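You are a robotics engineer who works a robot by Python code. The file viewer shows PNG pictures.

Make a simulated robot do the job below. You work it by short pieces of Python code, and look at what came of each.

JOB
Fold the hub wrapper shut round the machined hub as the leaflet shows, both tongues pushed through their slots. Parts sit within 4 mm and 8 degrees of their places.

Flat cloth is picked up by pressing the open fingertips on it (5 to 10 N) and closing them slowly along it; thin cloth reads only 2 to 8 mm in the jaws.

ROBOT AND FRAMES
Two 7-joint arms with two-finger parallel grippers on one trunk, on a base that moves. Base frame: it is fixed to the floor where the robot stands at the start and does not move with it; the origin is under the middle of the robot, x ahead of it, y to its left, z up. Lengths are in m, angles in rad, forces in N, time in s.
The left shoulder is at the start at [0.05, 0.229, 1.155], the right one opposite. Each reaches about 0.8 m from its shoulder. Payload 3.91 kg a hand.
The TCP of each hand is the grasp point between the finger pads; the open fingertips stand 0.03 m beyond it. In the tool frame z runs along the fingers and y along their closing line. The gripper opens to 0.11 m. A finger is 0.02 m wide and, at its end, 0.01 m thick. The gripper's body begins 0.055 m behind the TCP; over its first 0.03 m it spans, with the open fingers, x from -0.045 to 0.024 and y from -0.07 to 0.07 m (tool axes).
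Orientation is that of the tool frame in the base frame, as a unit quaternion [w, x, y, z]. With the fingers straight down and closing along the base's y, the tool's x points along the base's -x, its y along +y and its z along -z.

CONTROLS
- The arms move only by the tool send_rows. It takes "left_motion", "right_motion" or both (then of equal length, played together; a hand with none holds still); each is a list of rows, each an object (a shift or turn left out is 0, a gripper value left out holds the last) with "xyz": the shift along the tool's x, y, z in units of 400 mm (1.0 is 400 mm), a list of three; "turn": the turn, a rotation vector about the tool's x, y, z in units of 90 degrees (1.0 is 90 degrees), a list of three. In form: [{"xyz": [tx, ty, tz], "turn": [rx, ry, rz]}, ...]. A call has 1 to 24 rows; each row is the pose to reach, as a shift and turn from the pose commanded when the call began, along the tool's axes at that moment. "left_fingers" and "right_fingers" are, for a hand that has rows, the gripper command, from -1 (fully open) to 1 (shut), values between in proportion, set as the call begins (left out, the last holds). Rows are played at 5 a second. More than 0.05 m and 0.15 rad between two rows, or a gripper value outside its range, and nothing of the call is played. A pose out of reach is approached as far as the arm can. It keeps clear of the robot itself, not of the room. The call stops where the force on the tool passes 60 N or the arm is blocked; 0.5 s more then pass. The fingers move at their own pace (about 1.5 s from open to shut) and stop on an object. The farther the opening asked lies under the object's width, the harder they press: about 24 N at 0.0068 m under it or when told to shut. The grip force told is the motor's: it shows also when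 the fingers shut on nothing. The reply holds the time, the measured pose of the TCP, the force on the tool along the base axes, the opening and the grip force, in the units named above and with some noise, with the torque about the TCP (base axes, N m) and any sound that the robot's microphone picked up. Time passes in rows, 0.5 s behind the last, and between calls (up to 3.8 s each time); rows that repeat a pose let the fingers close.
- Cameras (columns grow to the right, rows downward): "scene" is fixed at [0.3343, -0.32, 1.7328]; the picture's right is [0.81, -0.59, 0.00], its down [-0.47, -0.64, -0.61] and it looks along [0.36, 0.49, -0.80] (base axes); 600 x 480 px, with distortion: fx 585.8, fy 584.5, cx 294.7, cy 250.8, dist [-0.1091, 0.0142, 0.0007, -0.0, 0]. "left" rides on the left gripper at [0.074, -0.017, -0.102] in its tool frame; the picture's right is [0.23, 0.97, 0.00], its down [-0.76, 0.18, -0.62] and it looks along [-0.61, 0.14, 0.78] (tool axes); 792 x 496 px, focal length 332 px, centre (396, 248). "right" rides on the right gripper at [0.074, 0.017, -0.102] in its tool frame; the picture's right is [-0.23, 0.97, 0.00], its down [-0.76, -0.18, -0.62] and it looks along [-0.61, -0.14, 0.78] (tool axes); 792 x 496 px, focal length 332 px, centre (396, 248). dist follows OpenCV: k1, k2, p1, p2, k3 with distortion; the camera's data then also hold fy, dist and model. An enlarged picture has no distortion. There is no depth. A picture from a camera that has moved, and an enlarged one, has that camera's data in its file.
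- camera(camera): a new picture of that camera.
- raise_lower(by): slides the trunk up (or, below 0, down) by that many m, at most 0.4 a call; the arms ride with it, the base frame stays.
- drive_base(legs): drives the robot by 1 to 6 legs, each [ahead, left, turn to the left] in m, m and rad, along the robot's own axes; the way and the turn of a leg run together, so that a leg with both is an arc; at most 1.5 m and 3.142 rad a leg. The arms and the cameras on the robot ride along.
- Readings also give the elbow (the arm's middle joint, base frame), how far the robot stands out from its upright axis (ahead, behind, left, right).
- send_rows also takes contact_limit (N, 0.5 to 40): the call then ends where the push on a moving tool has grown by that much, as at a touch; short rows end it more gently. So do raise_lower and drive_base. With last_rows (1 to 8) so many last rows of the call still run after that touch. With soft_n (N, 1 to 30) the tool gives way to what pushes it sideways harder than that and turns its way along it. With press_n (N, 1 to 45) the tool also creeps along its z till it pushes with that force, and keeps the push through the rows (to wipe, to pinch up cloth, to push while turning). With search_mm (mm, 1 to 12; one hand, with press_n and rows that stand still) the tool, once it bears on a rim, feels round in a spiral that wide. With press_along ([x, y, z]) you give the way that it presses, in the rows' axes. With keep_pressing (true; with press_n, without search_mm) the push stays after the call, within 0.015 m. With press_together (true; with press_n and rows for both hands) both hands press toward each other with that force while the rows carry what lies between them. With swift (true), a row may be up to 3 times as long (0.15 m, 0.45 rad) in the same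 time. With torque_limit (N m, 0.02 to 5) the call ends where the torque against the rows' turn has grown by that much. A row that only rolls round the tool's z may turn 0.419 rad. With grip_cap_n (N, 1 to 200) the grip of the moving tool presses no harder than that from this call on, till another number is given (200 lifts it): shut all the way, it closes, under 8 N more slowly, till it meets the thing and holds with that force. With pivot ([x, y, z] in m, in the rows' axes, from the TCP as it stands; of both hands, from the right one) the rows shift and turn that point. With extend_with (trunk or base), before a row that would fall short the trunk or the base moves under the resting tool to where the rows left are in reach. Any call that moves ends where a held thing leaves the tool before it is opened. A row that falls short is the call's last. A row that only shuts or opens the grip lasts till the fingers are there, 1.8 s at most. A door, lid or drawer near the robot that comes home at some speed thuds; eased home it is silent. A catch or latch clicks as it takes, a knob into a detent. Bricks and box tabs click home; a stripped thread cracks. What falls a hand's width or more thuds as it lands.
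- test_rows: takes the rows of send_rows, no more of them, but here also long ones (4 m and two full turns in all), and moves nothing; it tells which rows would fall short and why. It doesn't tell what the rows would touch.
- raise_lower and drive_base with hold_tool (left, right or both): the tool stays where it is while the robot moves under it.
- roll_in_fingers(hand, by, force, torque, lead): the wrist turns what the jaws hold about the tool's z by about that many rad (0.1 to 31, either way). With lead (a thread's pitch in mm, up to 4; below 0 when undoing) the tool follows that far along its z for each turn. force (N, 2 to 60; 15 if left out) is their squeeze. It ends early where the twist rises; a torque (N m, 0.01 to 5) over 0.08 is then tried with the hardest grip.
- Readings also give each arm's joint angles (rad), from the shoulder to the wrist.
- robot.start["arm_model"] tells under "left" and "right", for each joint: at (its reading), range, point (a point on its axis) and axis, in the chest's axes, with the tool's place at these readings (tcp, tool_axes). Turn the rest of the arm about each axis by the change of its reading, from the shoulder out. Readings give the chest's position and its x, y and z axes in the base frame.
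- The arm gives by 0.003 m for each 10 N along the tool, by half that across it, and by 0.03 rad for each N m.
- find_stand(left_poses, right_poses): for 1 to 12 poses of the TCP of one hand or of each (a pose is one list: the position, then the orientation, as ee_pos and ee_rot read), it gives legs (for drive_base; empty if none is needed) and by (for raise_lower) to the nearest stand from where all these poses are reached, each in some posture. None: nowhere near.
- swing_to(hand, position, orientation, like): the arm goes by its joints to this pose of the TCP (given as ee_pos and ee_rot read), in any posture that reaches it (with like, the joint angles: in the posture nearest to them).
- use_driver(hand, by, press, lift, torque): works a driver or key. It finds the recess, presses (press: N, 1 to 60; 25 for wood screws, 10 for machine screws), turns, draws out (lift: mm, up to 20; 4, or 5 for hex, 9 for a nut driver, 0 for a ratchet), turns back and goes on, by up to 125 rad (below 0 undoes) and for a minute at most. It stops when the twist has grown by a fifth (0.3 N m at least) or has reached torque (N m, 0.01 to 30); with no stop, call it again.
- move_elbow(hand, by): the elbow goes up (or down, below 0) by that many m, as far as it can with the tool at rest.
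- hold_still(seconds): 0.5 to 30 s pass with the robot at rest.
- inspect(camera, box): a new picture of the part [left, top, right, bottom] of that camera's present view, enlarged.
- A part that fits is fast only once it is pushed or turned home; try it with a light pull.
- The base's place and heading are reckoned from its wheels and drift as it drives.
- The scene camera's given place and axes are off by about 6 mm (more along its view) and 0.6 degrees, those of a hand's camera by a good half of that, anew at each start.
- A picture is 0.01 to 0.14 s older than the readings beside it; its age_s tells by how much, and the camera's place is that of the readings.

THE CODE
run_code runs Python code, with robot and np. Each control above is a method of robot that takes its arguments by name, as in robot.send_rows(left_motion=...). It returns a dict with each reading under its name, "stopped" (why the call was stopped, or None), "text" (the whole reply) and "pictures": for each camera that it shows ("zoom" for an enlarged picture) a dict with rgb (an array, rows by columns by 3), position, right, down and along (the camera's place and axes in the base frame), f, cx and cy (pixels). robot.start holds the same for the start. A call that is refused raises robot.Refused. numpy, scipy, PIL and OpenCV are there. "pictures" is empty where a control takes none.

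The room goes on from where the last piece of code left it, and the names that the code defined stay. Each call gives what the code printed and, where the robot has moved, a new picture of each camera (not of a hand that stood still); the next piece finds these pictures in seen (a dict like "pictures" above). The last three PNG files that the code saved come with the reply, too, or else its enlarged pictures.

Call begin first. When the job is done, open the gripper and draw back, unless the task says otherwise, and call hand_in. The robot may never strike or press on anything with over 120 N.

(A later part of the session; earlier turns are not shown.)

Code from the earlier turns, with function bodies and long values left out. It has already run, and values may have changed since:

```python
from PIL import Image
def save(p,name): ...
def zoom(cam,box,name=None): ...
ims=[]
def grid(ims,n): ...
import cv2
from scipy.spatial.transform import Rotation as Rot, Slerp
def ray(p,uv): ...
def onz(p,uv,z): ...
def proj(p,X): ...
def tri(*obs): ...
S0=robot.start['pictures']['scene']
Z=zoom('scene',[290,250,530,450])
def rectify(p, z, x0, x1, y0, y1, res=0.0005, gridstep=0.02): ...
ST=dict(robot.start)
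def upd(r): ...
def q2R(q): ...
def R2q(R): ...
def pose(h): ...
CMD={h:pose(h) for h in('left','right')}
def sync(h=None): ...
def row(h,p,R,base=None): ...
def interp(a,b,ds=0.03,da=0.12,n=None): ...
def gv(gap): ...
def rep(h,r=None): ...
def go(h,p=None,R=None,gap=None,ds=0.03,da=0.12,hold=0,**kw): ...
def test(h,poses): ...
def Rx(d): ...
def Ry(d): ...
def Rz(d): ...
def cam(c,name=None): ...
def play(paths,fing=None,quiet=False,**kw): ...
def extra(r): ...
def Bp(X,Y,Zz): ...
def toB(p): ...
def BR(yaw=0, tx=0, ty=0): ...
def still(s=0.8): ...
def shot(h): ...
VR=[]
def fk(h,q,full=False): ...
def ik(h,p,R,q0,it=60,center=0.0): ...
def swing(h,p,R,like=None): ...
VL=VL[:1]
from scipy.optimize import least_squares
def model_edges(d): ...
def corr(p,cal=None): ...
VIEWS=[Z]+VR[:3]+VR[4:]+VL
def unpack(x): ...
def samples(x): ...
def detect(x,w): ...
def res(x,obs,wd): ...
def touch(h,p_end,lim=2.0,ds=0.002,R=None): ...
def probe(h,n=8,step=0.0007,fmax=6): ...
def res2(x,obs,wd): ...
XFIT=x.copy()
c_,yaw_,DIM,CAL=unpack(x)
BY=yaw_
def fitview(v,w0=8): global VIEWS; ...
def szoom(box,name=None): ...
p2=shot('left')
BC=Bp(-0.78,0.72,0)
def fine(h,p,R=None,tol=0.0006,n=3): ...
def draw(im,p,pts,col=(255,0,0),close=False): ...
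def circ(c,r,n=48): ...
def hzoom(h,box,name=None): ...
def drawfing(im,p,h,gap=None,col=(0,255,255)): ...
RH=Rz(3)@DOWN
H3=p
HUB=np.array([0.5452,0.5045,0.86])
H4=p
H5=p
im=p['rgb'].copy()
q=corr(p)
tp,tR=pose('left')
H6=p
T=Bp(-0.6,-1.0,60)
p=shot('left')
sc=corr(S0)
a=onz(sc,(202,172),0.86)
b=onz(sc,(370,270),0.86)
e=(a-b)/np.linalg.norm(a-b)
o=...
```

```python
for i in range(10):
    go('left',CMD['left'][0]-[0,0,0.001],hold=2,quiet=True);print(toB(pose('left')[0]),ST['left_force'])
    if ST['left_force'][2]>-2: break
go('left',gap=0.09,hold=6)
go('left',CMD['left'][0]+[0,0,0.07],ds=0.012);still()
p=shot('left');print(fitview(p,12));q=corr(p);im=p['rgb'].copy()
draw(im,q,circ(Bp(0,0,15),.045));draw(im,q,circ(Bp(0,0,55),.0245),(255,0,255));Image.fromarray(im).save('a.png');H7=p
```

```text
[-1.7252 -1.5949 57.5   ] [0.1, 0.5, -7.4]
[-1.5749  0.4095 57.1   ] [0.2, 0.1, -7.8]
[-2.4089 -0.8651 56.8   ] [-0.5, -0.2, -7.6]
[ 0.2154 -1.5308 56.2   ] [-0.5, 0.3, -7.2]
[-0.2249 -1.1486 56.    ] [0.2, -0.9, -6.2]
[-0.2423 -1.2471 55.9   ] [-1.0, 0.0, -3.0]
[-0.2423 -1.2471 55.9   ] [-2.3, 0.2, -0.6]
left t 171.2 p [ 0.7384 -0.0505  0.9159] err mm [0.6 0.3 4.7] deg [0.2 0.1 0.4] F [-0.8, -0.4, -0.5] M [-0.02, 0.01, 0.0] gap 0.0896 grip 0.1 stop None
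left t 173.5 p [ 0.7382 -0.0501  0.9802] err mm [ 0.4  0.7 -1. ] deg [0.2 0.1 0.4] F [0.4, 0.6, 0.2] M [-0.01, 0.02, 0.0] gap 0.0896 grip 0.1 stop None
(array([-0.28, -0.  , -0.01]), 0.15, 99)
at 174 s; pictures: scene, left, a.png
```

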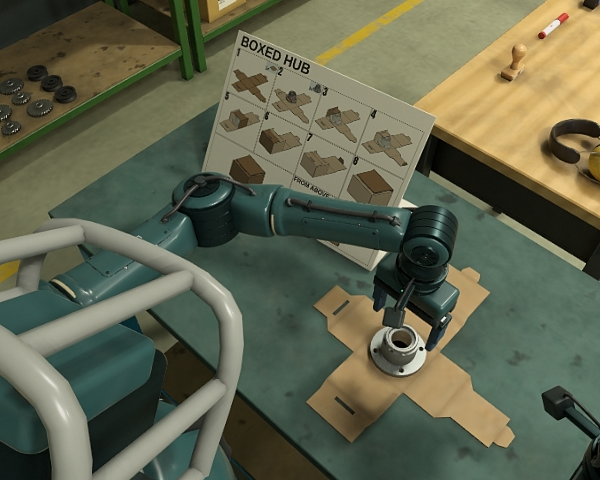

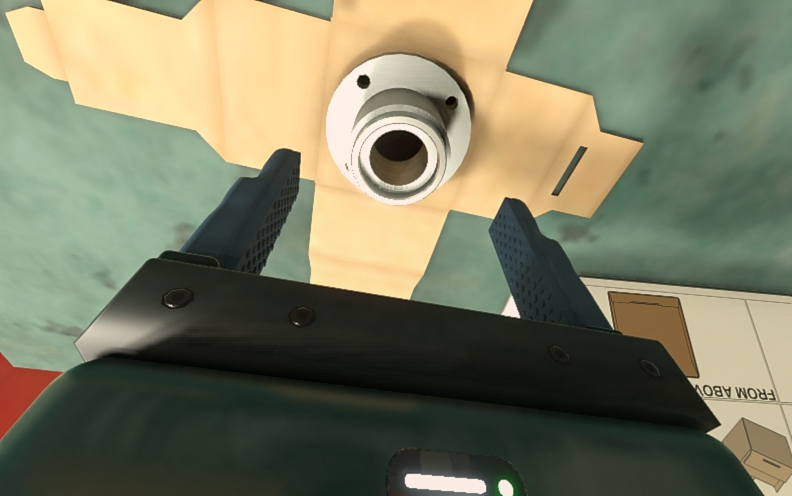

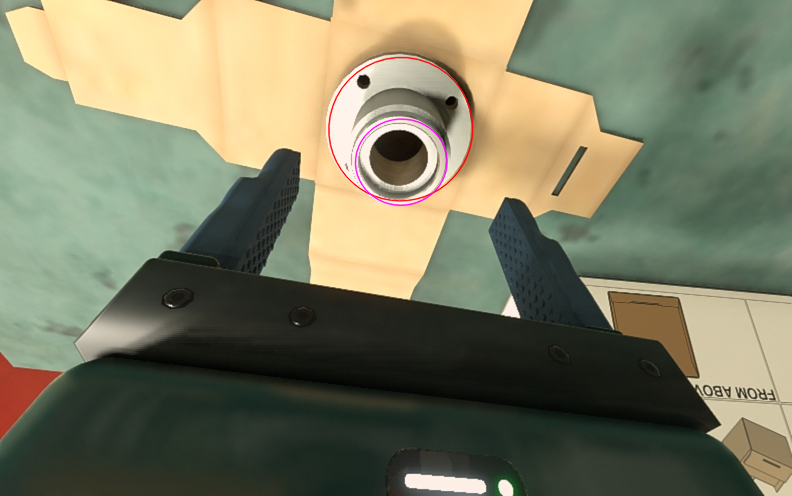

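```python
import matplotlib;matplotlib.use('Agg');import matplotlib.pyplot as plt
go('left',Bp(-15,0,130),BR(-180),gap=0.11,quiet=True);still();H8=shot('left')
def brect(v,z,X0,X1,Y0,Y1,res=0.25,off=(0,0,0)):
    Xs=np.arange(X1,X0,-res);Ys=np.arange(Y1,Y0,-res);X,Y=np.meshgrid(Xs,Ys,indexing='ij')
    P=np.stack([X.ravel(),Y.ravel(),np.full(X.size,z)],1)@Rz(off[2]).T+[off[0],off[1],0]
    uv=proj(corr(v),P@Rz(BY).T/1000+BC).reshape(len(Xs),len(Ys),2).astype(np.float32)
    return cv2.remap(v['rgb'],uv[...,0],uv[...,1],cv2.INTER_CUBIC),Xs,Ys
ims=[]
for v in(H7,H8):
    o=fitview(v,12)[0];print(o);im,Xs,Ys=brect(v,15,-60,60,-60,60,0.2,o);im=im.copy();cv2.circle(im,(300,300),225,(255,0,0),1,cv2.LINE_AA);cv2.line(im,(0,0),(600,600),(255,0,0),1);cv2.line(im,(600,0),(0,600),(255,0,0),1);ims.append(im)
Image.fromarray(grid(ims,2)).save('a.png')
fig,ax=plt.subplots(2,1,figsize=(14,7))
for v in(Z,VR[0],VR[9]):
    o=fitview(v,12)[0]
    im,Xs,Ys=brect(v,3,-15,15,-230,170,0.25,o);ax[0].plot(Ys,im[...,1].mean(0)/np.median(im[...,1]))
    im,Xs,Ys=brect(v,3,-175,235,-15,15,0.25,o);ax[1].plot(Xs,im[...,1].mean(1)/np.median(im[...,1]))
for a in ax: a.set_ylim(.8,1.1);a.set_xticks(np.arange(-220,231,20));a.grid()
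plt.savefig('b.png');plt.close()
o=fitview(Z,12)[0]
im,Xs,Ys=brect(Z,3,-15,15,-230,170,0.25,o);g=im[...,1].mean(0)
print([Ys[np.argmin(np.where(abs(Ys-y)<6,g,999))] for y in(110,51,-51,-113,-202)])
im,Xs,Ys=brect(Z,3,-175,235,-15,15,0.25,o);g=im[...,1].mean(1)
print([Xs[np.argmin(np.where(abs(Xs-y)<6,g,999))] for y in(-117,-51,51,120,208)])
```

```text
Traceback (most recent call last):
  File "code31", line 1, in <module>
    import matplotlib;matplotlib.use('Agg');import matplotlib.pyplot as plt
    ^^^^^^^^^^^^^^^^^
ModuleNotFoundError: No module named 'matplotlib'
at 174 s; pictures: none, as the robot has not moved
```

```python
go('left',Bp(-15,0,130),BR(-90),gap=0.11,quiet=True);go('left',Bp(-15,0,130),BR(-180),quiet=True);still();H8=shot('left')
def brect(v,z,X0,X1,Y0,Y1,res=0.25,off=(0,0,0)):
    Xs=np.arange(X1,X0,-res);Ys=np.arange(Y1,Y0,-res);X,Y=np.meshgrid(Xs,Ys,indexing='ij')
    P=np.stack([X.ravel(),Y.ravel(),np.full(X.size,z)],1)@Rz(off[2]).T+[off[0],off[1],0]
    uv=proj(corr(v),P@Rz(BY).T/1000+BC).reshape(len(Xs),len(Ys),2).astype(np.float32)
    return cv2.remap(v['rgb'],uv[...,0],uv[...,1],cv2.INTER_CUBIC),Xs,Ys
ims=[]
for v in(H7,H8):
    o=fitview(v,12)[0];print(o);im,Xs,Ys=brect(v,15,-60,60,-60,60,0.2,o);im=im.copy();cv2.circle(im,(300,300),225,(255,0,0),1,cv2.LINE_AA);cv2.line(im,(0,0),(600,600),(255,0,0),1);cv2.line(im,(600,0),(0,600),(255,0,0),1);ims.append(im)
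Image.fromarray(grid(ims,2)).save('a.png')
for v in (Z,VR[0],VR[9]):
    o=fitview(v,12)[0]
    im,Xs,Ys=brect(v,3,-15,15,-230,170,0.25,o);g=im[...,1].mean(0)
    print([Ys[np.argmin(np.where(abs(Ys-y)<6,g,999))] for y in(110,51,-51,-113,-202)])
    im,Xs,Ys=brect(v,3,-175,235,-15,15,0.25,o);g=im[...,1].mean(1)
    print([Xs[np.argmin(np.where(abs(Xs-y)<6,g,999))] for y in(-117,-51,51,120,208)])
```

```text
[-0.28 -0.   -0.01]
[-0.31 -1.18  0.12]
[np.float64(109.25), np.float64(50.75), np.float64(-51.5), np.float64(-113.5), np.float64(-202.5)]
[np.float64(-116.0), np.float64(-50.5), np.float64(51.5), np.float64(120.5), np.float64(209.0)]
[np.float64(108.75), np.float64(50.75), np.float64(-51.5), np.float64(-113.5), np.float64(-202.5)]
[np.float64(-114.5), np.float64(-50.25), np.float64(51.25), np.float64(120.5), np.float64(205.25)]
[np.float64(109.0), np.float64(50.5), np.float64(-52.0), np.float64(-113.75), np.float64(-202.25)]
[np.float64(-116.25), np.float64(-49.75), np.float64(51.5), np.float64(125.75), np.float64(213.75)]
at 182 s; pictures: scene, left, a.png
```

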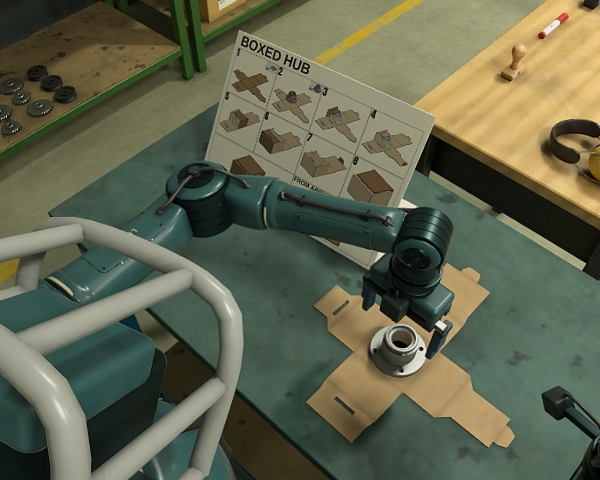

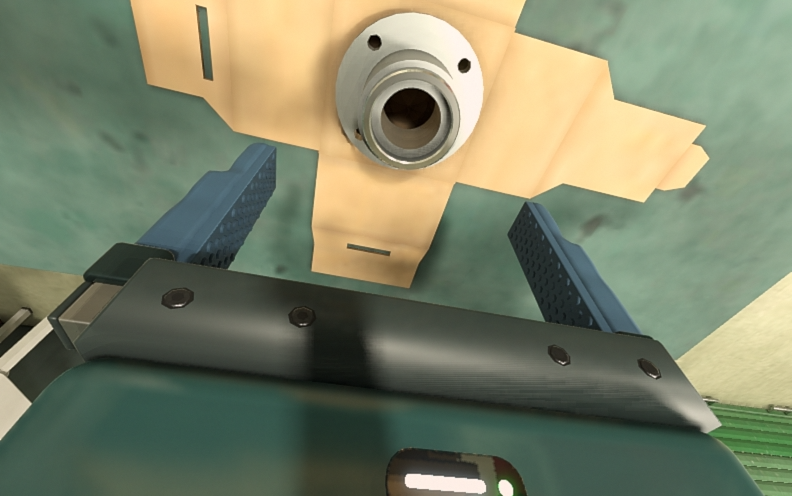

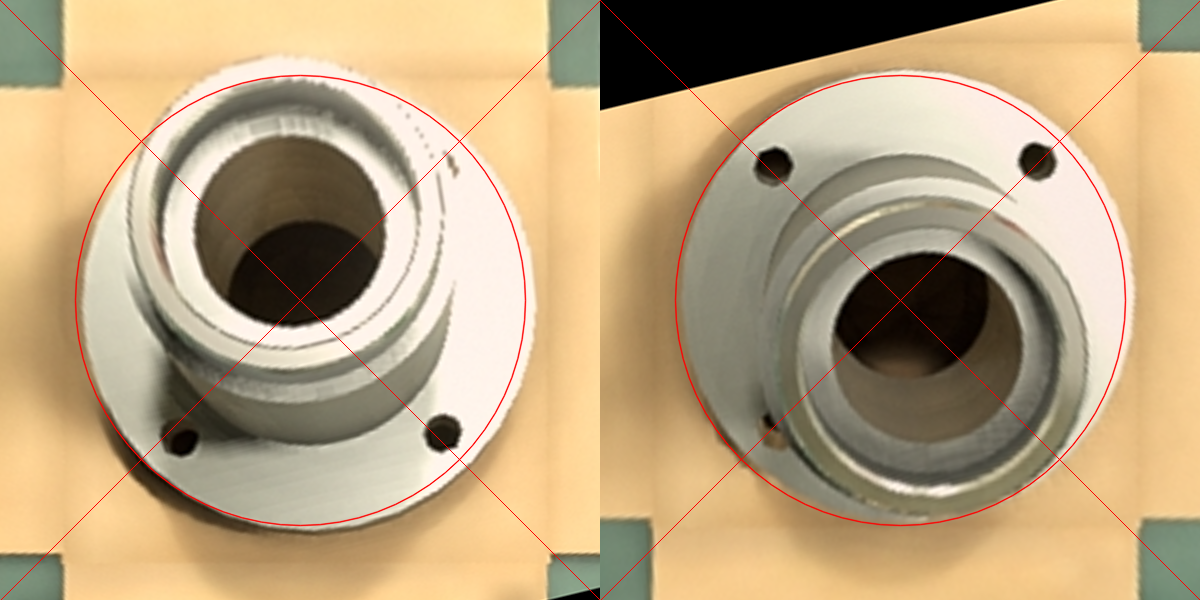

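```python
ARM={'L':dict(u=np.array([0,1.,0]),h=51.0,L=[58.3,51.6]),'R':dict(u=np.array([0,-1.,0]),h=51.3,L=[62.0,89.0,20.5]),
     'N':dict(u=np.array([-1.,0,0]),h=50.7,L=[65.9,50.8]),'F':dict(u=np.array([1.,0,0]),h=50.9,L=[69.8,88.1,20.8])}
def sym(pts): return [(s,t) for s,t in pts]+[(s,-t) for s,t in pts[::-1]]
TG=sym([(0,17.9),(8.5,17.9),(20.6,11.7)])
SHAPE={'L':[sym([(0,49.2),(58.3,49.2)]),sym([(0,49.2),(18.4,30.9),(51.6,30.9)])],
 'R':[sym([(0,49.2),(62,49.2)]),sym([(0,49.2),(17.7,30.9),(89,30.9)]),TG],
 'N':[sym([(0,51.2),(65.9,51.2)]),sym([(0,51.2),(17.6,47.3),(50.8,47.3)])],
 'F':[sym([(0,51.2),(69.8,51.2)]),sym([(0,51.2),(17.4,47.3),(88.1,47.3)]),TG]}
SLOT={'L':sym([(11.0,19.4),(16.7,19.4)]),'N':sym([(10.3,19.4),(15.9,19.4)])}
ZU=np.array([0,0,1.])
def panel(k,j,ang):
    A=ARM[k];u=A['u'];o=u*A['h']+1.5*ZU;th=0
    for i in range(j+1):
        th+=np.radians(ang[i]);d=np.cos(th)*u+np.sin(th)*ZU;n=-np.sin(th)*u+np.cos(th)*ZU
        if i<j: o=o+d*A['L'][i]
    return o,np.stack([d,np.cross(n,d),n],1)   # box frame, mm; columns: along, lateral, inner normal
def ppt(k,j,ang,s,t=0,w=0):
    o,M=panel(k,j,ang);return o+M@np.array([s,t,w])
ANG={'L':[0,0],'R':[0,0,0],'N':[0,0],'F':[0,0,0]}
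def overlay(v,ang=None,off=(0,0,0),arms='LRNF',ws=(1.5,-1.5),fing=False):
    ang={**ANG,**(ang or {})};q=corr(v);im=v['rgb'].copy()
    f=lambda P:Bp(*(Rz(off[2])@P+[off[0],off[1],0]))
    for k in arms:
        for j,sh in enumerate(SHAPE[k]):
            for w in ws:
                col=(255,0,0) if w>0 else (0,80,255)
                draw(im,q,[f(ppt(k,j,ang[k],s,t,w)) for s,t in sh],col,True)
                if j==1 and k in SLOT: draw(im,q,[f(ppt(k,j,ang[k],s,t,w)) for s,t in SLOT[k]],col,True)
    if fing: drawfing(im,q,v['cam'])
    return im
go('left',Bp(0,60,130),BR(-90),quiet=True)
go('left',Bp(0,148,90),BR(-90),gap=0.085,quiet=True)
go('left',Bp(0,148,45),BR(-90),ds=0.01,quiet=True);still();rep('left');print(toB(pose('left')[0]),ST['left_joint angles'])
p=shot('left');o=fitview(p,14);print(o);Image.fromarray(overlay(p,off=o[0],ws=(1.5,),fing=True)).save('a.png')
```

```text
left t 188.3 p [0.7116 0.0977 0.9061] err mm [-1.1  1.2  1.1] deg [0.3 0.2 0.3] F [-0.1, -0.3, -0.7] M [0.01, -0.01, -0.02] gap 0.0848 grip 0.1 stop None
[ -0.9068 149.3552  46.1   ] [1.419, 0.557, -1.494, 1.553, 1.442, -1.567, -0.569]
(array([ 1.93,  0.44, -0.19]), 0.29, 34)
at 188 s; pictures: scene, left, a.png
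```

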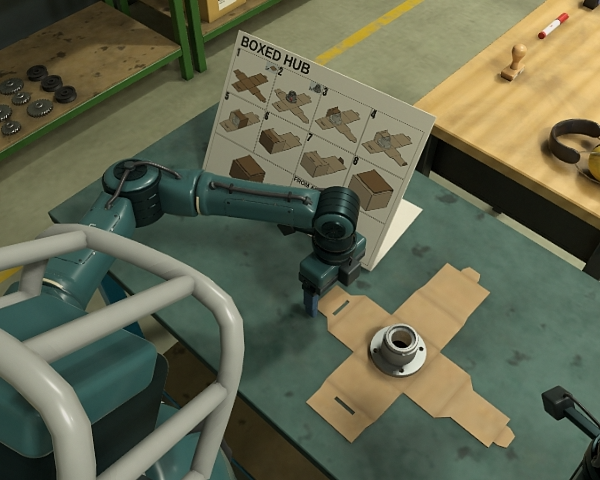

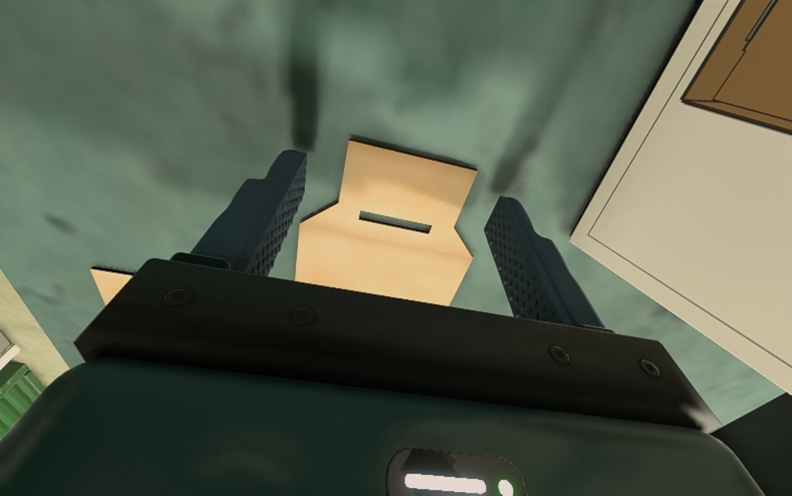

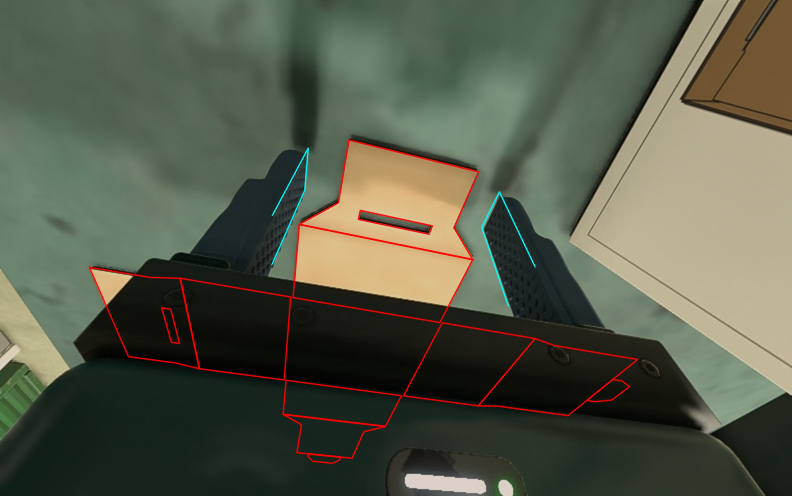

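```python
for v in VL[:4]+[H3,H4,H5,H6,H7,H8,p]:
    Rc=np.stack([v['right'],v['down'],v['along']],1)
    print(np.round(v['tR'].T@(v['position']-v['tp'])*1000,1),np.round(np.degrees(Rot.from_matrix(v['tR'].T@Rc).as_rotvec()),2))
z=hzoom('left',[260,110,560,298]);Image.fromarray(overlay(z,off=o[0],ws=(1.5,),fing=True)).save('a.png');print(z['rgb'].shape)
```

```text
[  75.5  -18.6 -101. ] [-32.39 -25.7   73.77]
[  74.9  -15.9 -100.2] [-32.43 -25.81  73.75]
[  73.6  -18.5 -100.6] [-32.53 -25.66  73.97]
[  74.2  -18.  -100.5] [-32.41 -25.79  73.73]
[ 74.4 -17.2 -99.8] [-32.51 -25.84  73.72]
[  75.4  -19.3 -101.3] [-32.66 -25.69  73.73]
[  74.4  -18.  -100.5] [-32.43 -25.7   73.72]
[  74.4  -18.  -100.5] [-32.43 -25.7   73.72]
[  74.7  -17.5 -101.3] [-32.42 -25.69  73.88]
[  72.4  -16.7 -100.5] [-32.51 -25.82  73.64]
[  72.3  -17.7 -100.9] [-32.78 -25.95  73.52]
(496, 792, 3)
at 188 s; pictures: a.png
```

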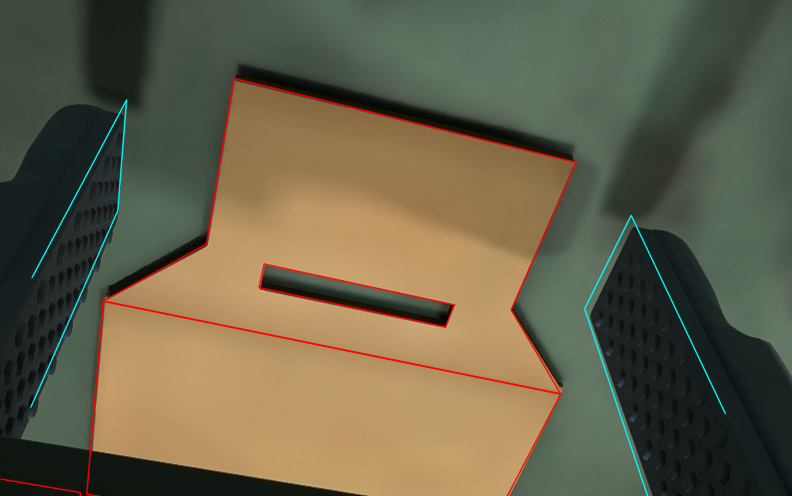

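```python
CT={}
for h,Vs in(('left',VL),('right',VR)):
    ts=[v['tR'].T@(v['position']-v['tp']) for v in Vs];Rs=Rot.from_matrix([v['tR'].T@np.stack([v['right'],v['down'],v['along']],1) for v in Vs])
    CT[h]=(np.mean(ts,0),Rs.mean().as_matrix());print(h,CT[h][0],np.std(ts,0))
def fromtcp(v):
    if v['cam']=='scene': return v
    q=dict(v);t,R=CT[v['cam']];q['position']=v['tp']+v['tR']@t;q['right'],q['down'],q['along']=(v['tR']@R).T;return q
VIEWS0=list(VIEWS);XF0=XFIT.copy()
VIEWS=[fromtcp(v) for v in VIEWS0]
x=XFIT.copy()
for w,wd in[(6,1),(4,.5),(4,.5)]:
    obs=detect(x,w);s=least_squares(res2,x,args=(obs,wd),loss='soft_l1',f_scale=0.7);x=s.x
    print(w,np.median(np.abs(s.fun)),x[:4])
XT=x.copy();print({k:v*1000 for k,v in unpack(x)[3].items()})
XFIT=XT
for v in VIEWS+[fromtcp(a) for a in (p2,H5,H7,H8,p)]: print(v['cam'],fitview(v,10))
XFIT=XF0
```

```text
left [ 0.0739 -0.0177 -0.1006] [0.0014 0.0009 0.0009]
right [ 0.0745  0.0167 -0.1018] [0.001  0.0008 0.0007]
6 0.43755286373765667 [739.8504 -49.4467 862.9988   9.669 ]
4 0.4248403232681054 [739.8308 -49.4586 862.9987   9.685 ]
4 0.42450776709511645 [739.8276 -49.4575 862.9985   9.6872]
{'left': array([-1.9498,  1.6535, -1.0424, -3.02  , -0.2707, -2.2811]), 'right': array([ 3.0226,  1.7646, -1.9764,  0.1274, -3.1782,  1.4256]), 'scene': array([ 0.7555, -1.1454,  4.464 ,  4.254 , -3.7734, -2.6301])}
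scene (array([ 0., -0., -0.]), 0.11, 213)
right (array([-0.54, -0.32,  0.  ]), 0.12, 147)
right (array([-0.13, -0.59,  0.07]), 0.09, 130)
right (array([ 0.16,  0.65, -0.03]), 0.18, 148)
right (array([ 0.56, -0.24, -0.01]), 0.16, 124)
right (array([ 0.5 , -0.19,  0.14]), 0.14, 113)
right (array([ 0.25,  0.04, -0.05]), 0.1, 130)
right (array([-1.59,  0.62,  0.05]), 0.22, 114)
right (array([0.86, 0.6 , 0.06]), 0.07, 87)
right (array([-0.43, -0.55,  0.09]), 0.15, 155)
right (array([0.08, 0.25, 0.03]), 0.12, 91)
left (array([ 0.56,  0.51, -0.08]), 0.11, 142)
left (array([-0.3 , -0.57, -0.07]), 0.09, 158)
left (array([-0.82, -0.25,  0.2 ]), 0.13, 117)
left (array([ 0.22,  0.27, -0.05]), 0.11, 94)
left (array([-1.07,  0.43, -0.05]), 0.22, 128)
left (array([ 0.48, -0.04,  0.04]), 0.25, 134)
left (array([-0.68,  0.59, -0.07]), 0.08, 119)
left (array([ 0.27, -0.4 , -0.02]), 0.19, 125)
left (array([-0.28, -0.08,  0.04]), 0.07, 75)
left (array([ 2.28, -0.11,  0.09]), 0.32, 147)
left (array([-0.18,  1.23,  0.1 ]), 0.17, 80)
left (array([-0.9 , -0.08, -0.13]), 0.17, 47)
left (array([-0.36,  0.5 ,  0.01]), 0.13, 101)
left (array([ 0.06, -0.17, -0.07]), 0.13, 121)
left (array([0.06, 2.77, 0.21]), 0.53, 32)
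at 188 s; pictures: none, as the robot has not moved
```

```python
CALA=CAL;CALT=unpack(XT)[3]
HE={}
for h in('left','right'):
    t,R=CT[h];x=(CALA[h]+CALT[h])/2
    HE[h]=(t+R@x[:3],R@Rot.from_rotvec(x[3:]).as_matrix())
def corr(p,cal=None):
    k=p['cam'];q=dict(p)
    if k=='scene':
        x=CAL['scene'];Rc=np.stack([p['right'],p['down'],p['along']],1)
        q['position']=np.array(p['position'])+Rc@x[:3];q['right'],q['down'],q['along']=(Rc@Rot.from_rotvec(x[3:]).as_matrix()).T
    else:
        t,R=HE[k];q['position']=p['tp']+p['tR']@t;q['right'],q['down'],q['along']=(p['tR']@R).T
    return q
ims=[]
for h,boxes in(('left',[[260,135,360,198],[460,185,560,248]]),('right',[[220,190,320,253],[480,135,580,198]])):
    for b in boxes:
        z=hzoom(h,b);im=np.clip(z['rgb'].astype(float)*1.8,0,255).astype(np.uint8);drawfing(im,corr(z),h);ims.append(im)
Image.fromarray(grid(ims,2)).save('a.png');print(HE)
```

```text
{'left': (array([ 0.0728, -0.0195, -0.1019]), array([[ 0.2309, -0.7591, -0.6087],
       [ 0.973 ,  0.1815,  0.1428],
       [ 0.0021, -0.6252,  0.7804]])), 'right': (array([ 0.0731,  0.0206, -0.1037]), array([[-0.2291, -0.7623, -0.6054],
       [ 0.9734, -0.1761, -0.1466],
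       [ 0.0051, -0.6228,  0.7823]]))}
at 188 s; pictures: a.png
```

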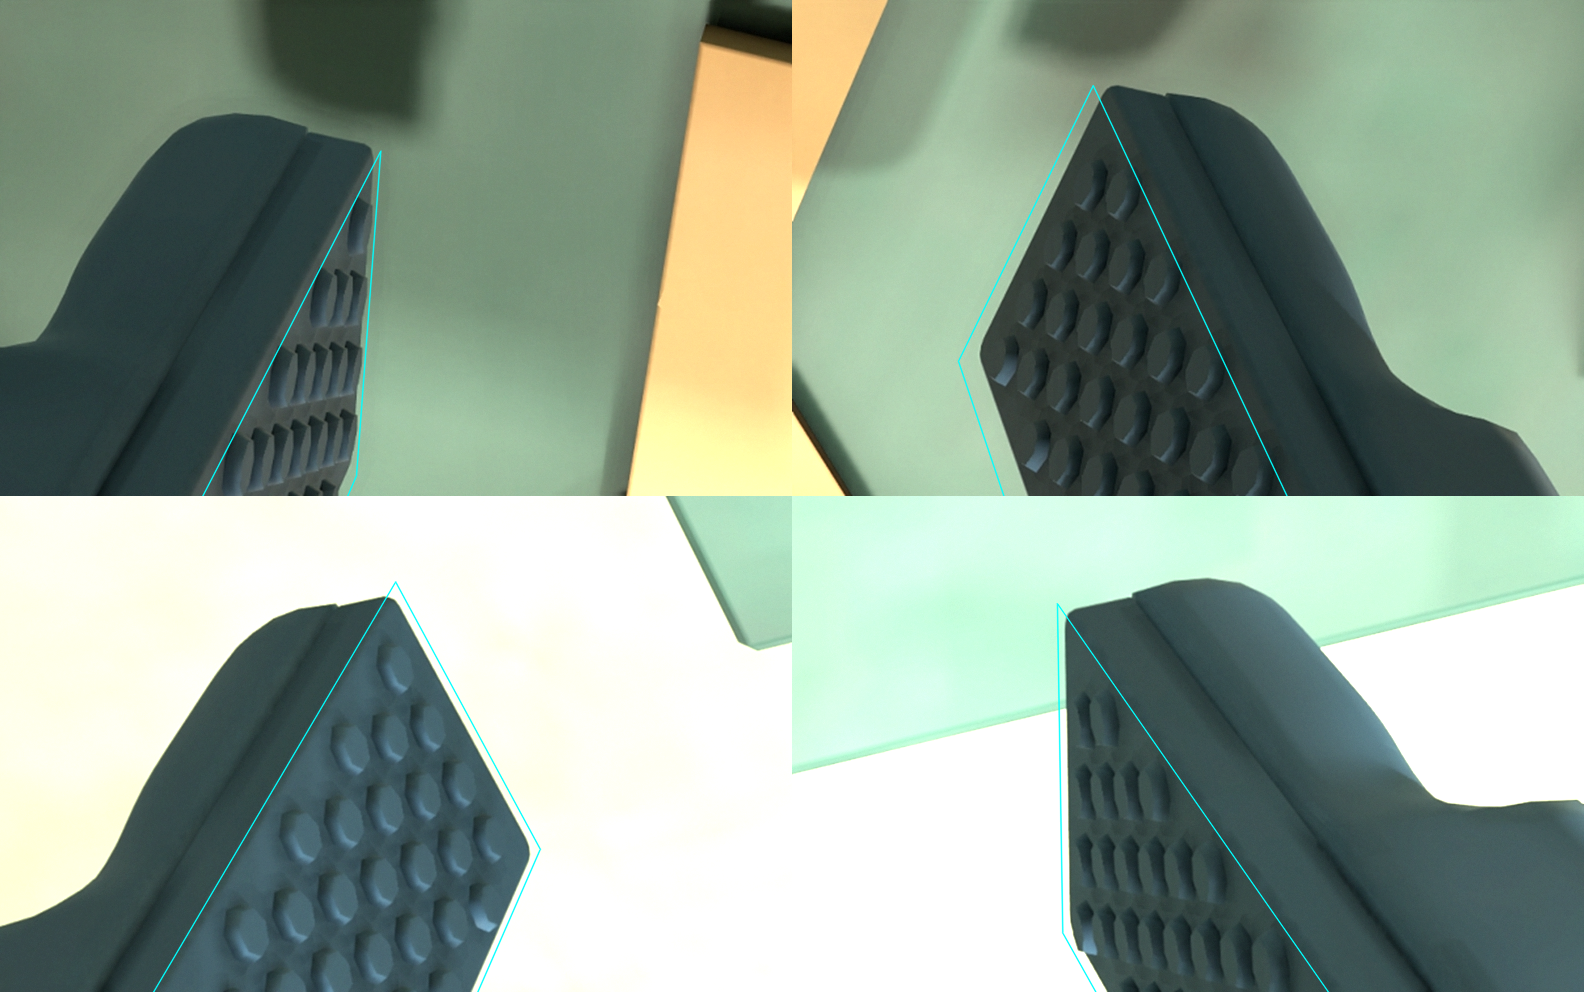

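```python
def shift(h,d,**kw): return go(h,CMD[h][0]+Rz(BY)@np.array(d,float)/1000,**kw)
def settle(h,fz=1.5,step=0.7,n=14,f0=0):
    for i in range(n):
        shift(h,[0,0,-step],hold=2,quiet=True)
        if ST[h+'_force'][2]-f0>fz: break
    print('settle',i,toB(pose(h)[0]),ST[h+'_force'])
p=shot('left');o=fitview(p,14)[0];print(o,toB(p['tp']))
d=np.array([o[0],148+o[1],33.5])-toB(p['tp']);print(d)
shift('left',d,ds=0.004,hold=2);print(toB(pose('left')[0]))
settle('left')
go('left',gap=0.0,hold=12,grip_cap_n=10)
z=hzoom('left',[260,110,560,298]);o=fitview(z,20);print(o,toB(z['tp']));Image.fromarray(overlay(z,off=o[0],ws=(1.5,),fing=True)).save('a.png')
```

```text
[ 1.4   3.   -0.12] [ -0.9068 149.3552  46.1   ]
[  2.3068   1.6448 -12.6   ]
left t 189.6 p [0.7155 0.0983 0.893 ] err mm [ 0.8 -0.2  0.6] deg [0.3 0.2 0.3] F [-0.4, 0.4, 1.0] M [-0.05, 0.04, -0.01] gap 0.0848 grip 0.0 stop None
[  3.0381 149.269   33.    ]
settle 5 [  1.7518 150.6127  29.8   ] [0.5, 0.3, 2.8]
left t 198.0 p [0.7132 0.0985 0.8898] err mm [-1.5 -0.   1.6] deg [-0.  -0.   0.4] F [0.0, -0.3, 3.5] M [-0.01, 0.0, 0.02] gap 0.0615 grip 8.7 stop None
(array([-0.02,  2.31, -0.27]), 0.04, 8) [  0.8077 149.8653  29.8   ]
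at 198 s; pictures: scene, left, a.png
```

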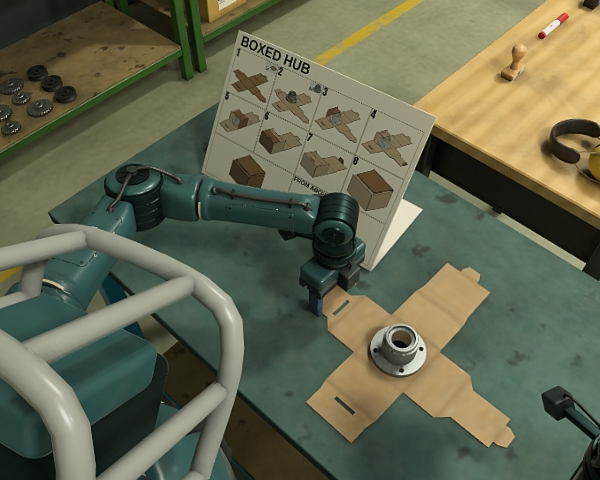

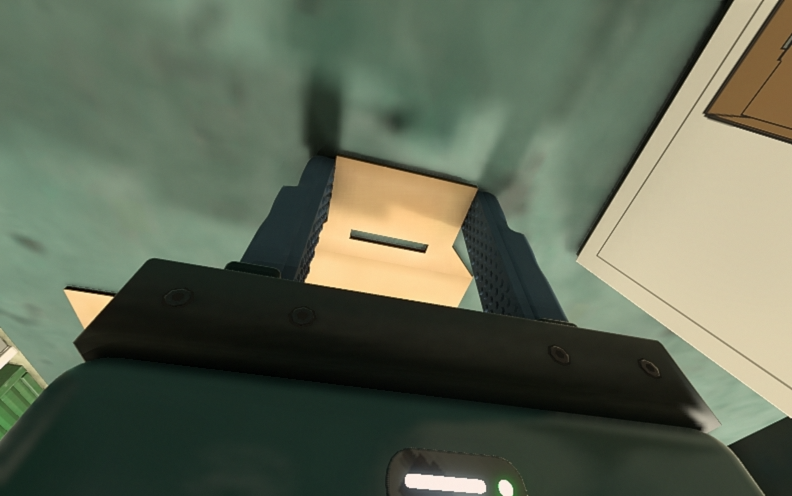

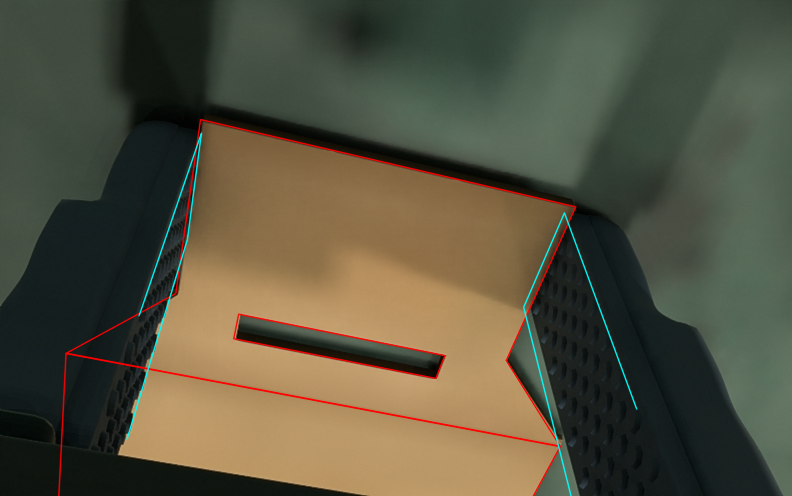

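```python
def W(o,M,off): return Bp(*(Rz(off[2])@o+[off[0],off[1],0])),Rz(BY+off[2])@M
GR={}
def attach(h,k,j,ang,off,tp=None,tR=None):
    if tp is None: tp,tR=pose(h)
    o,M=W(*panel(k,j,ang),off);GR[h]=dict(k=k,j=j,ang=np.array(ang,float),off=np.array(off,float),t=M.T@(tp-o),R=M.T@tR)
    print('TCP in panel',GR[h]['t']*1000)
def gpose(h,ang,slip=0):
    g=GR[h];o,M=W(*panel(g['k'],g['j'],ang),g['off']);return o+M@g['t'],M@g['R']
def foldpath(h,ang,step=3):
    a0=GR[h]['ang'];a1=np.array(ang,float);n=max(1,int(np.ceil(max(np.abs(a1-a0).max(),abs((a1-a0).sum()))/step)))
    return [gpose(h,a0+(a1-a0)*t) for t in np.arange(1,n+1)/n]
def FB(h): return np.array(ST[h+'_force'])@Rz(BY),np.array(ST[h+'_moment'])@Rz(BY)
def fold(h,ang,step=3,hold=3,**kw):
    P=foldpath(h,ang,step);r=play({h:P+[P[-1]]*hold},quiet=True,**kw)
    if not r.get('short'): GR[h]['ang']=np.array(ang,float)
    F,M=FB(h);print(h,ang,'err',np.round((pose(h)[0]-P[-1][0])@Rz(BY)*1000,1),'F',np.round(F,1),'M',np.round(M,2),'gap',ST[h+'_finger_gap'],ST[h+'_grip_force']);return r
attach('left','L',1,[0,0],[0.8,2.3,0],tR=CMD['left'][1])
for a in([2,0],[4,8],[5,20],[5,35]):
    r=fold('left',a,2.5,hold=5)
    if r.get('short') or ST['left_finger_gap']<0.055: break
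z=hzoom('left',[260,110,560,298]);Image.fromarray(overlay(z,{'L':a},off=[0.8,2.3,0],ws=(1.5,),fing=True)).save('a.png')
s=szoom([295,260,455,390],'b.png')
```

```text
TCP in panel [38.2653 -0.0077 28.3   ]
left [2, 0] err [-0.6  0.5  0.5] F [ 1.  -0.5 -0.9] M [ 0.04 -0.02 -0.04] gap 0.0615 8.2
left [4, 8] err [-1.2  0.9  1.2] F [-0.1  0.3  0.2] M [-0.06  0.05  0.  ] gap 0.0615 8.2
left [5, 20] err [-1.4  1.9  1.2] F [0.7 1.6 0.6] M [0.03 0.07 0.02] gap 0.0615 8.3
left [5, 35] err [-1.6  1.4  1. ] F [-1.1  0.8  0.9] M [-0.05  0.06 -0.1 ] gap 0.0615 8.4
at 206 s; pictures: scene, left, a.png, b.png
```

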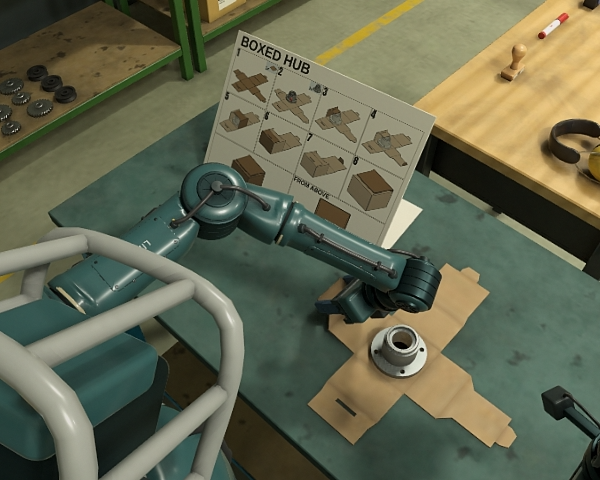

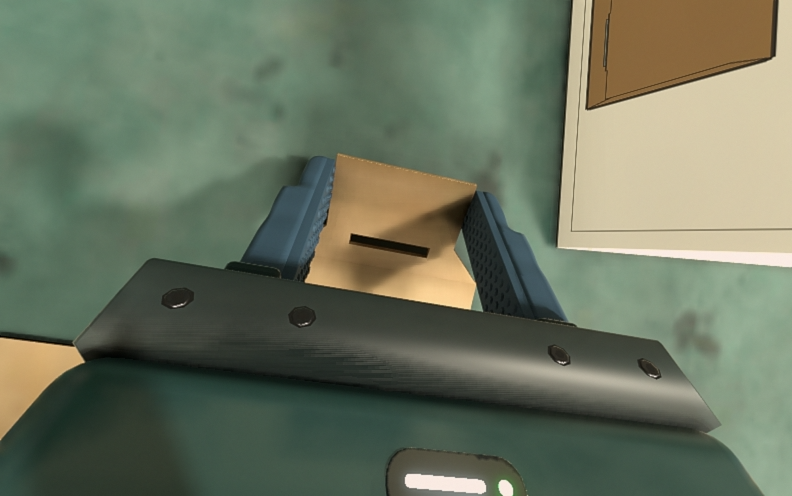

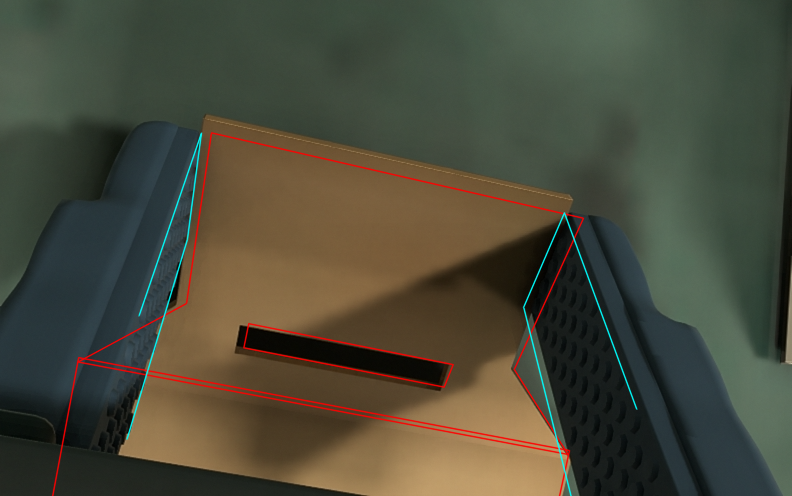

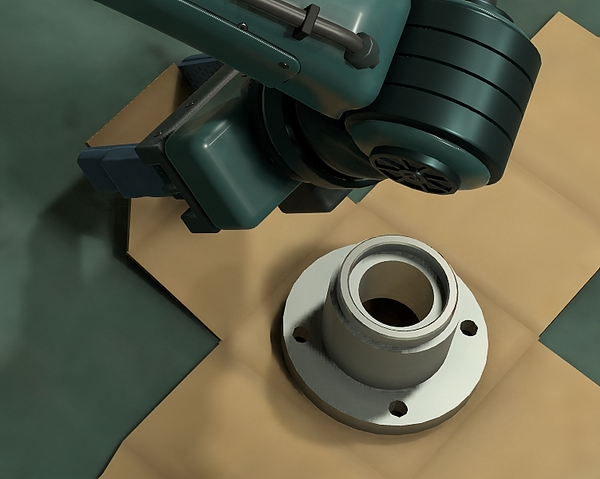

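```python
go('left',gap=0.085,hold=6);still(1.0)
z=hzoom('left',[220,60,600,298],'a.png');s=szoom([295,260,455,390],'b.png')
```

```text
left t 207.8 p [0.716  0.0724 0.9138] err mm [-2.   0.8  0.9] deg [ 0.1 -0.2  0.2] F [-0.7, -0.7, -0.5] M [-0.02, -0.01, 0.0] gap 0.0852 grip 0.0 stop None
at 209 s; pictures: scene, left, a.png, b.png
```

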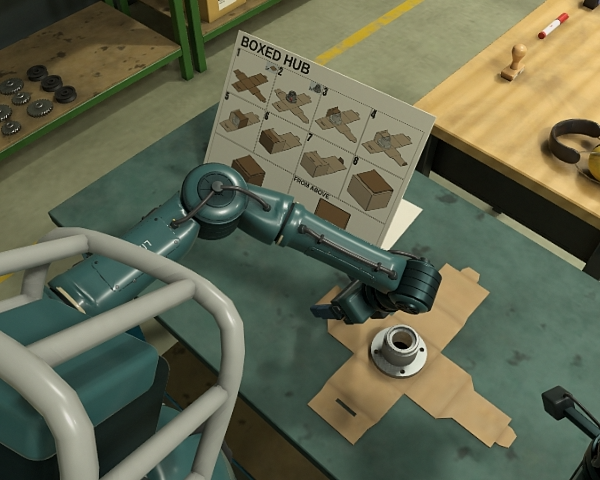

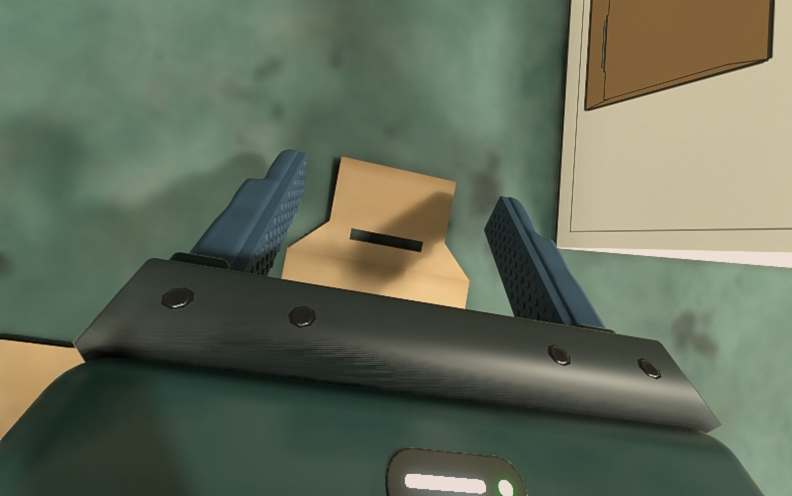

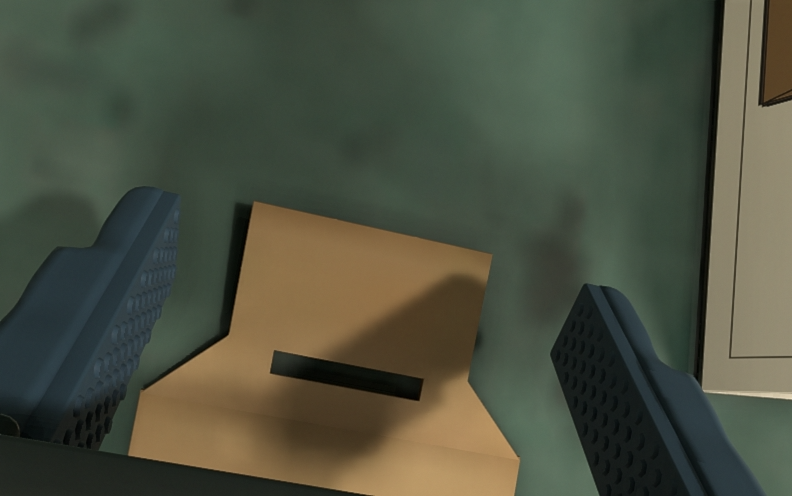

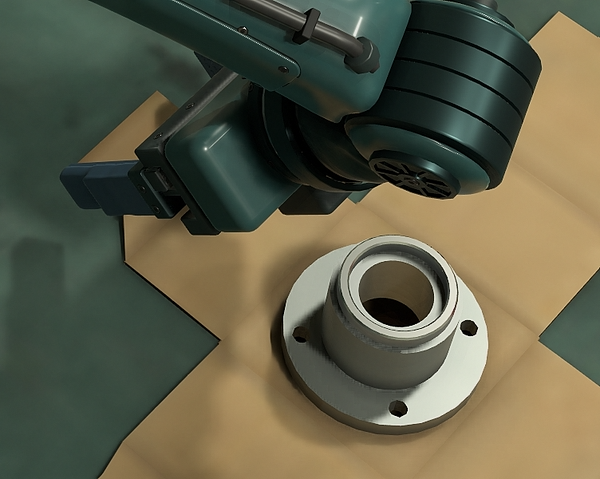

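```python
def fitpts(obs,k,a0,off0=(0,0,0),woff=(1.5,1.5,0.7),free=None):
    # obs: list of (view,(j,s,t,w),uv)
    n=len(a0);a0=np.array(a0,float);off0=np.array(off0,float)
    def f(x):
        r=[]
        for v,m,uv in obs:
            kk=k
            P=ppt(kk,m[0],x[:n],*m[1:]);o=x[n:]
            r+=list((proj(corr(v),Bp(*(Rz(o[2])@P+[o[0],o[1],0])))-uv)/1.5)
        return np.r_[r,(x[n:]-off0)/np.array(woff),(x[:n]-a0)/(np.full(n,100.) if free is None else np.array(free))]
    s=least_squares(f,np.r_[a0,off0],loss='soft_l1');print('ang',np.round(s.x[:n],1),'off',np.round(s.x[n:],1),'res px',np.round(s.fun[:2*len(obs)]*1.5,1));return s.x[:n],s.x[n:]
print(panel('L',1,[0,0]))
print('scene',fitview(s,10))
a,o=fitpts([(z,(1,51.6,30.9,1.5),(253,202)),(z,(1,51.6,-30.9,1.5),(492,255)),(z,(1,0,49.2,1.5),(141,390)),(z,(1,0,-49.2,1.5),(520,459)),(z,(1,18.4,30.9,1.5),(229,336)),(z,(1,18.4,-30.9,1.5),(469,381))],'L',[0,5],[0,1,0],free=[1,100])
Image.fromarray(overlay(z,{'L':a},off=o,ws=(1.5,),fing=True)).save('a.png')
```

```text
(array([  0. , 109.3,   1.5]), array([[ 0., -1.,  0.],
       [ 1.,  0.,  0.],
       [ 0.,  0.,  1.]]))
scene (array([-0.68, -2.14,  0.68]), 0.13, 34)
ang [0.1 3.6] off [0.7 0.4 0.5] res px [ 1.3 -0.6 -0.2 -0.5 -0.2  4.  -0.5  2.1  0.7 -1.7 -1.7 -0.7]
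at 209 s; pictures: a.png
```

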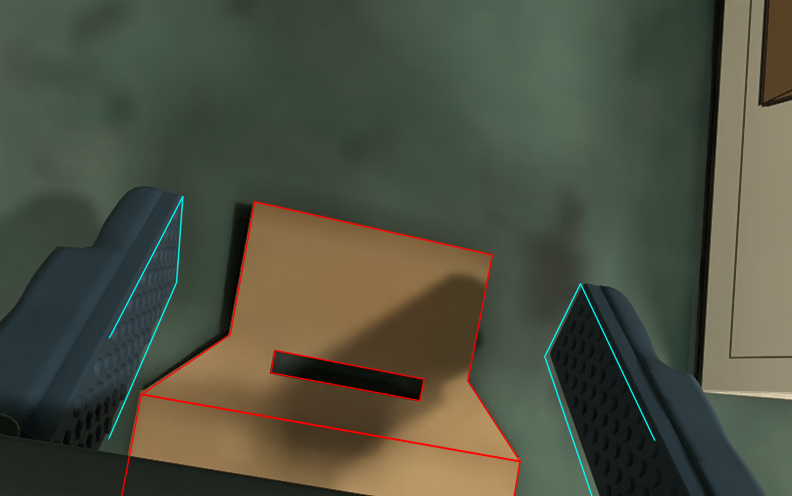

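```python
BC=Bp(-0.68,-2.14,0);BY+=0.68;XFIT[:2]=BC[:2]*1000;XFIT[3]=BY
def lean(k,beta,cam=1):
    # tool for arm k: closing axis along the hinge; beta>0 leans the body inward (over the box); cam=+1: camera on the outer side
    u=ARM[k]['u'];b=np.radians(beta);z=-(np.cos(b)*ZU-np.sin(b)*u);x=cam*(np.cos(b)*u+np.sin(b)*ZU)
    return Rz(BY)@np.stack([x,np.cross(z,x),z],1)
def pinchpose(k,j,ang,s,beta,pt,cam=1,off=(0,0,0),t=0,w=0):
    P=ppt(k,j,ang,s,t,w);R=Rz(off[2])@lean(k,beta,cam)
    return Bp(*(Rz(off[2])@P+[off[0],off[1],0]))-R@np.array(pt)/1000,R
def pinchpath(k,j,s,pt,keys,cam=1,off=(0,0,0),step=3,**kw):
    P=[]
    for (a0,b0),(a1,b1) in zip(keys[:-1],keys[1:]):
        a0=np.array(a0,float);a1=np.array(a1,float);n=max(1,int(np.ceil(max(np.abs(a1-a0).max(),abs((a1-a0).sum()),abs(b1-b0))/step)))
        P+=[pinchpose(k,j,a0+(a1-a0)*t,s,b0+(b1-b0)*t,pt,cam,off,**kw) for t in np.arange(1,n+1)/n]
    return P
def run(h,P,hold=3,**kw):
    r=play({h:P+[P[-1]]*hold},quiet=True,**kw);F,M=FB(h)
    print(h,toB(pose(h)[0]).round(1),'err',np.round((pose(h)[0]-P[-1][0])@Rz(BY)*1000,1),'F',np.round(F,1),'M',np.round(M,2),'gap',ST[h+'_finger_gap'],ST[h+'_grip_force']);return r
print(np.allclose(lean('L',0),BR(-90)))
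go('left',Bp(1,150,45),BR(-90),ds=0.008,da=0.08,hold=2)
p=shot('left');o=fitview(p,14)[0];print(o,toB(p['tp']))
shift('left',np.array([o[0],148+o[1],32.5])-toB(p['tp']),ds=0.004,hold=2);print(toB(pose('left')[0]))
settle('left',1.0)
go('left',gap=0.0,hold=10,grip_cap_n=7)
z=hzoom('left',[260,110,560,298]);Image.fromarray(overlay(z,{'L':[0,3.6]},off=o,ws=(1.5,),fing=True)).save('a.png');print(toB(z['tp']),toB(CMD['left'][0]))
```

```text
True
left t 211.3 p [0.7098 0.097  0.9052] err mm [-1.5  0.9  0.2] deg [0.1 0.2 0.2] F [-0.6, 0.0, 0.2] M [0.01, 0.02, 0.02] gap 0.0852 grip 0.1 stop None
[2.06 2.52 0.  ] [ -0.3274 151.1328  45.2   ]
left t 212.6 p [0.7119 0.0981 0.8928] err mm [-1.9  2.1  0.5] deg [0.1 0.2 0.2] F [-0.1, 0.3, -0.2] M [-0.01, -0.01, 0.02] gap 0.0852 grip 0.0 stop None
[  1.94   151.8247  32.8   ]
settle 5 [  2.3927 149.9077  30.3   ] [0.0, 1.2, 3.2]
left t 221.1 p [0.7128 0.0957 0.8894] err mm [-1.  -0.3  1.3] deg [-0.  -0.   0.2] F [-0.4, 1.1, 5.5] M [-0.01, 0.07, 0.0] gap 0.0615 grip 5.7 stop None
[  2.3798 149.2995  29.4   ] [  3.3874 149.3872  28.1   ]
at 221 s; pictures: scene, left, a.png
```

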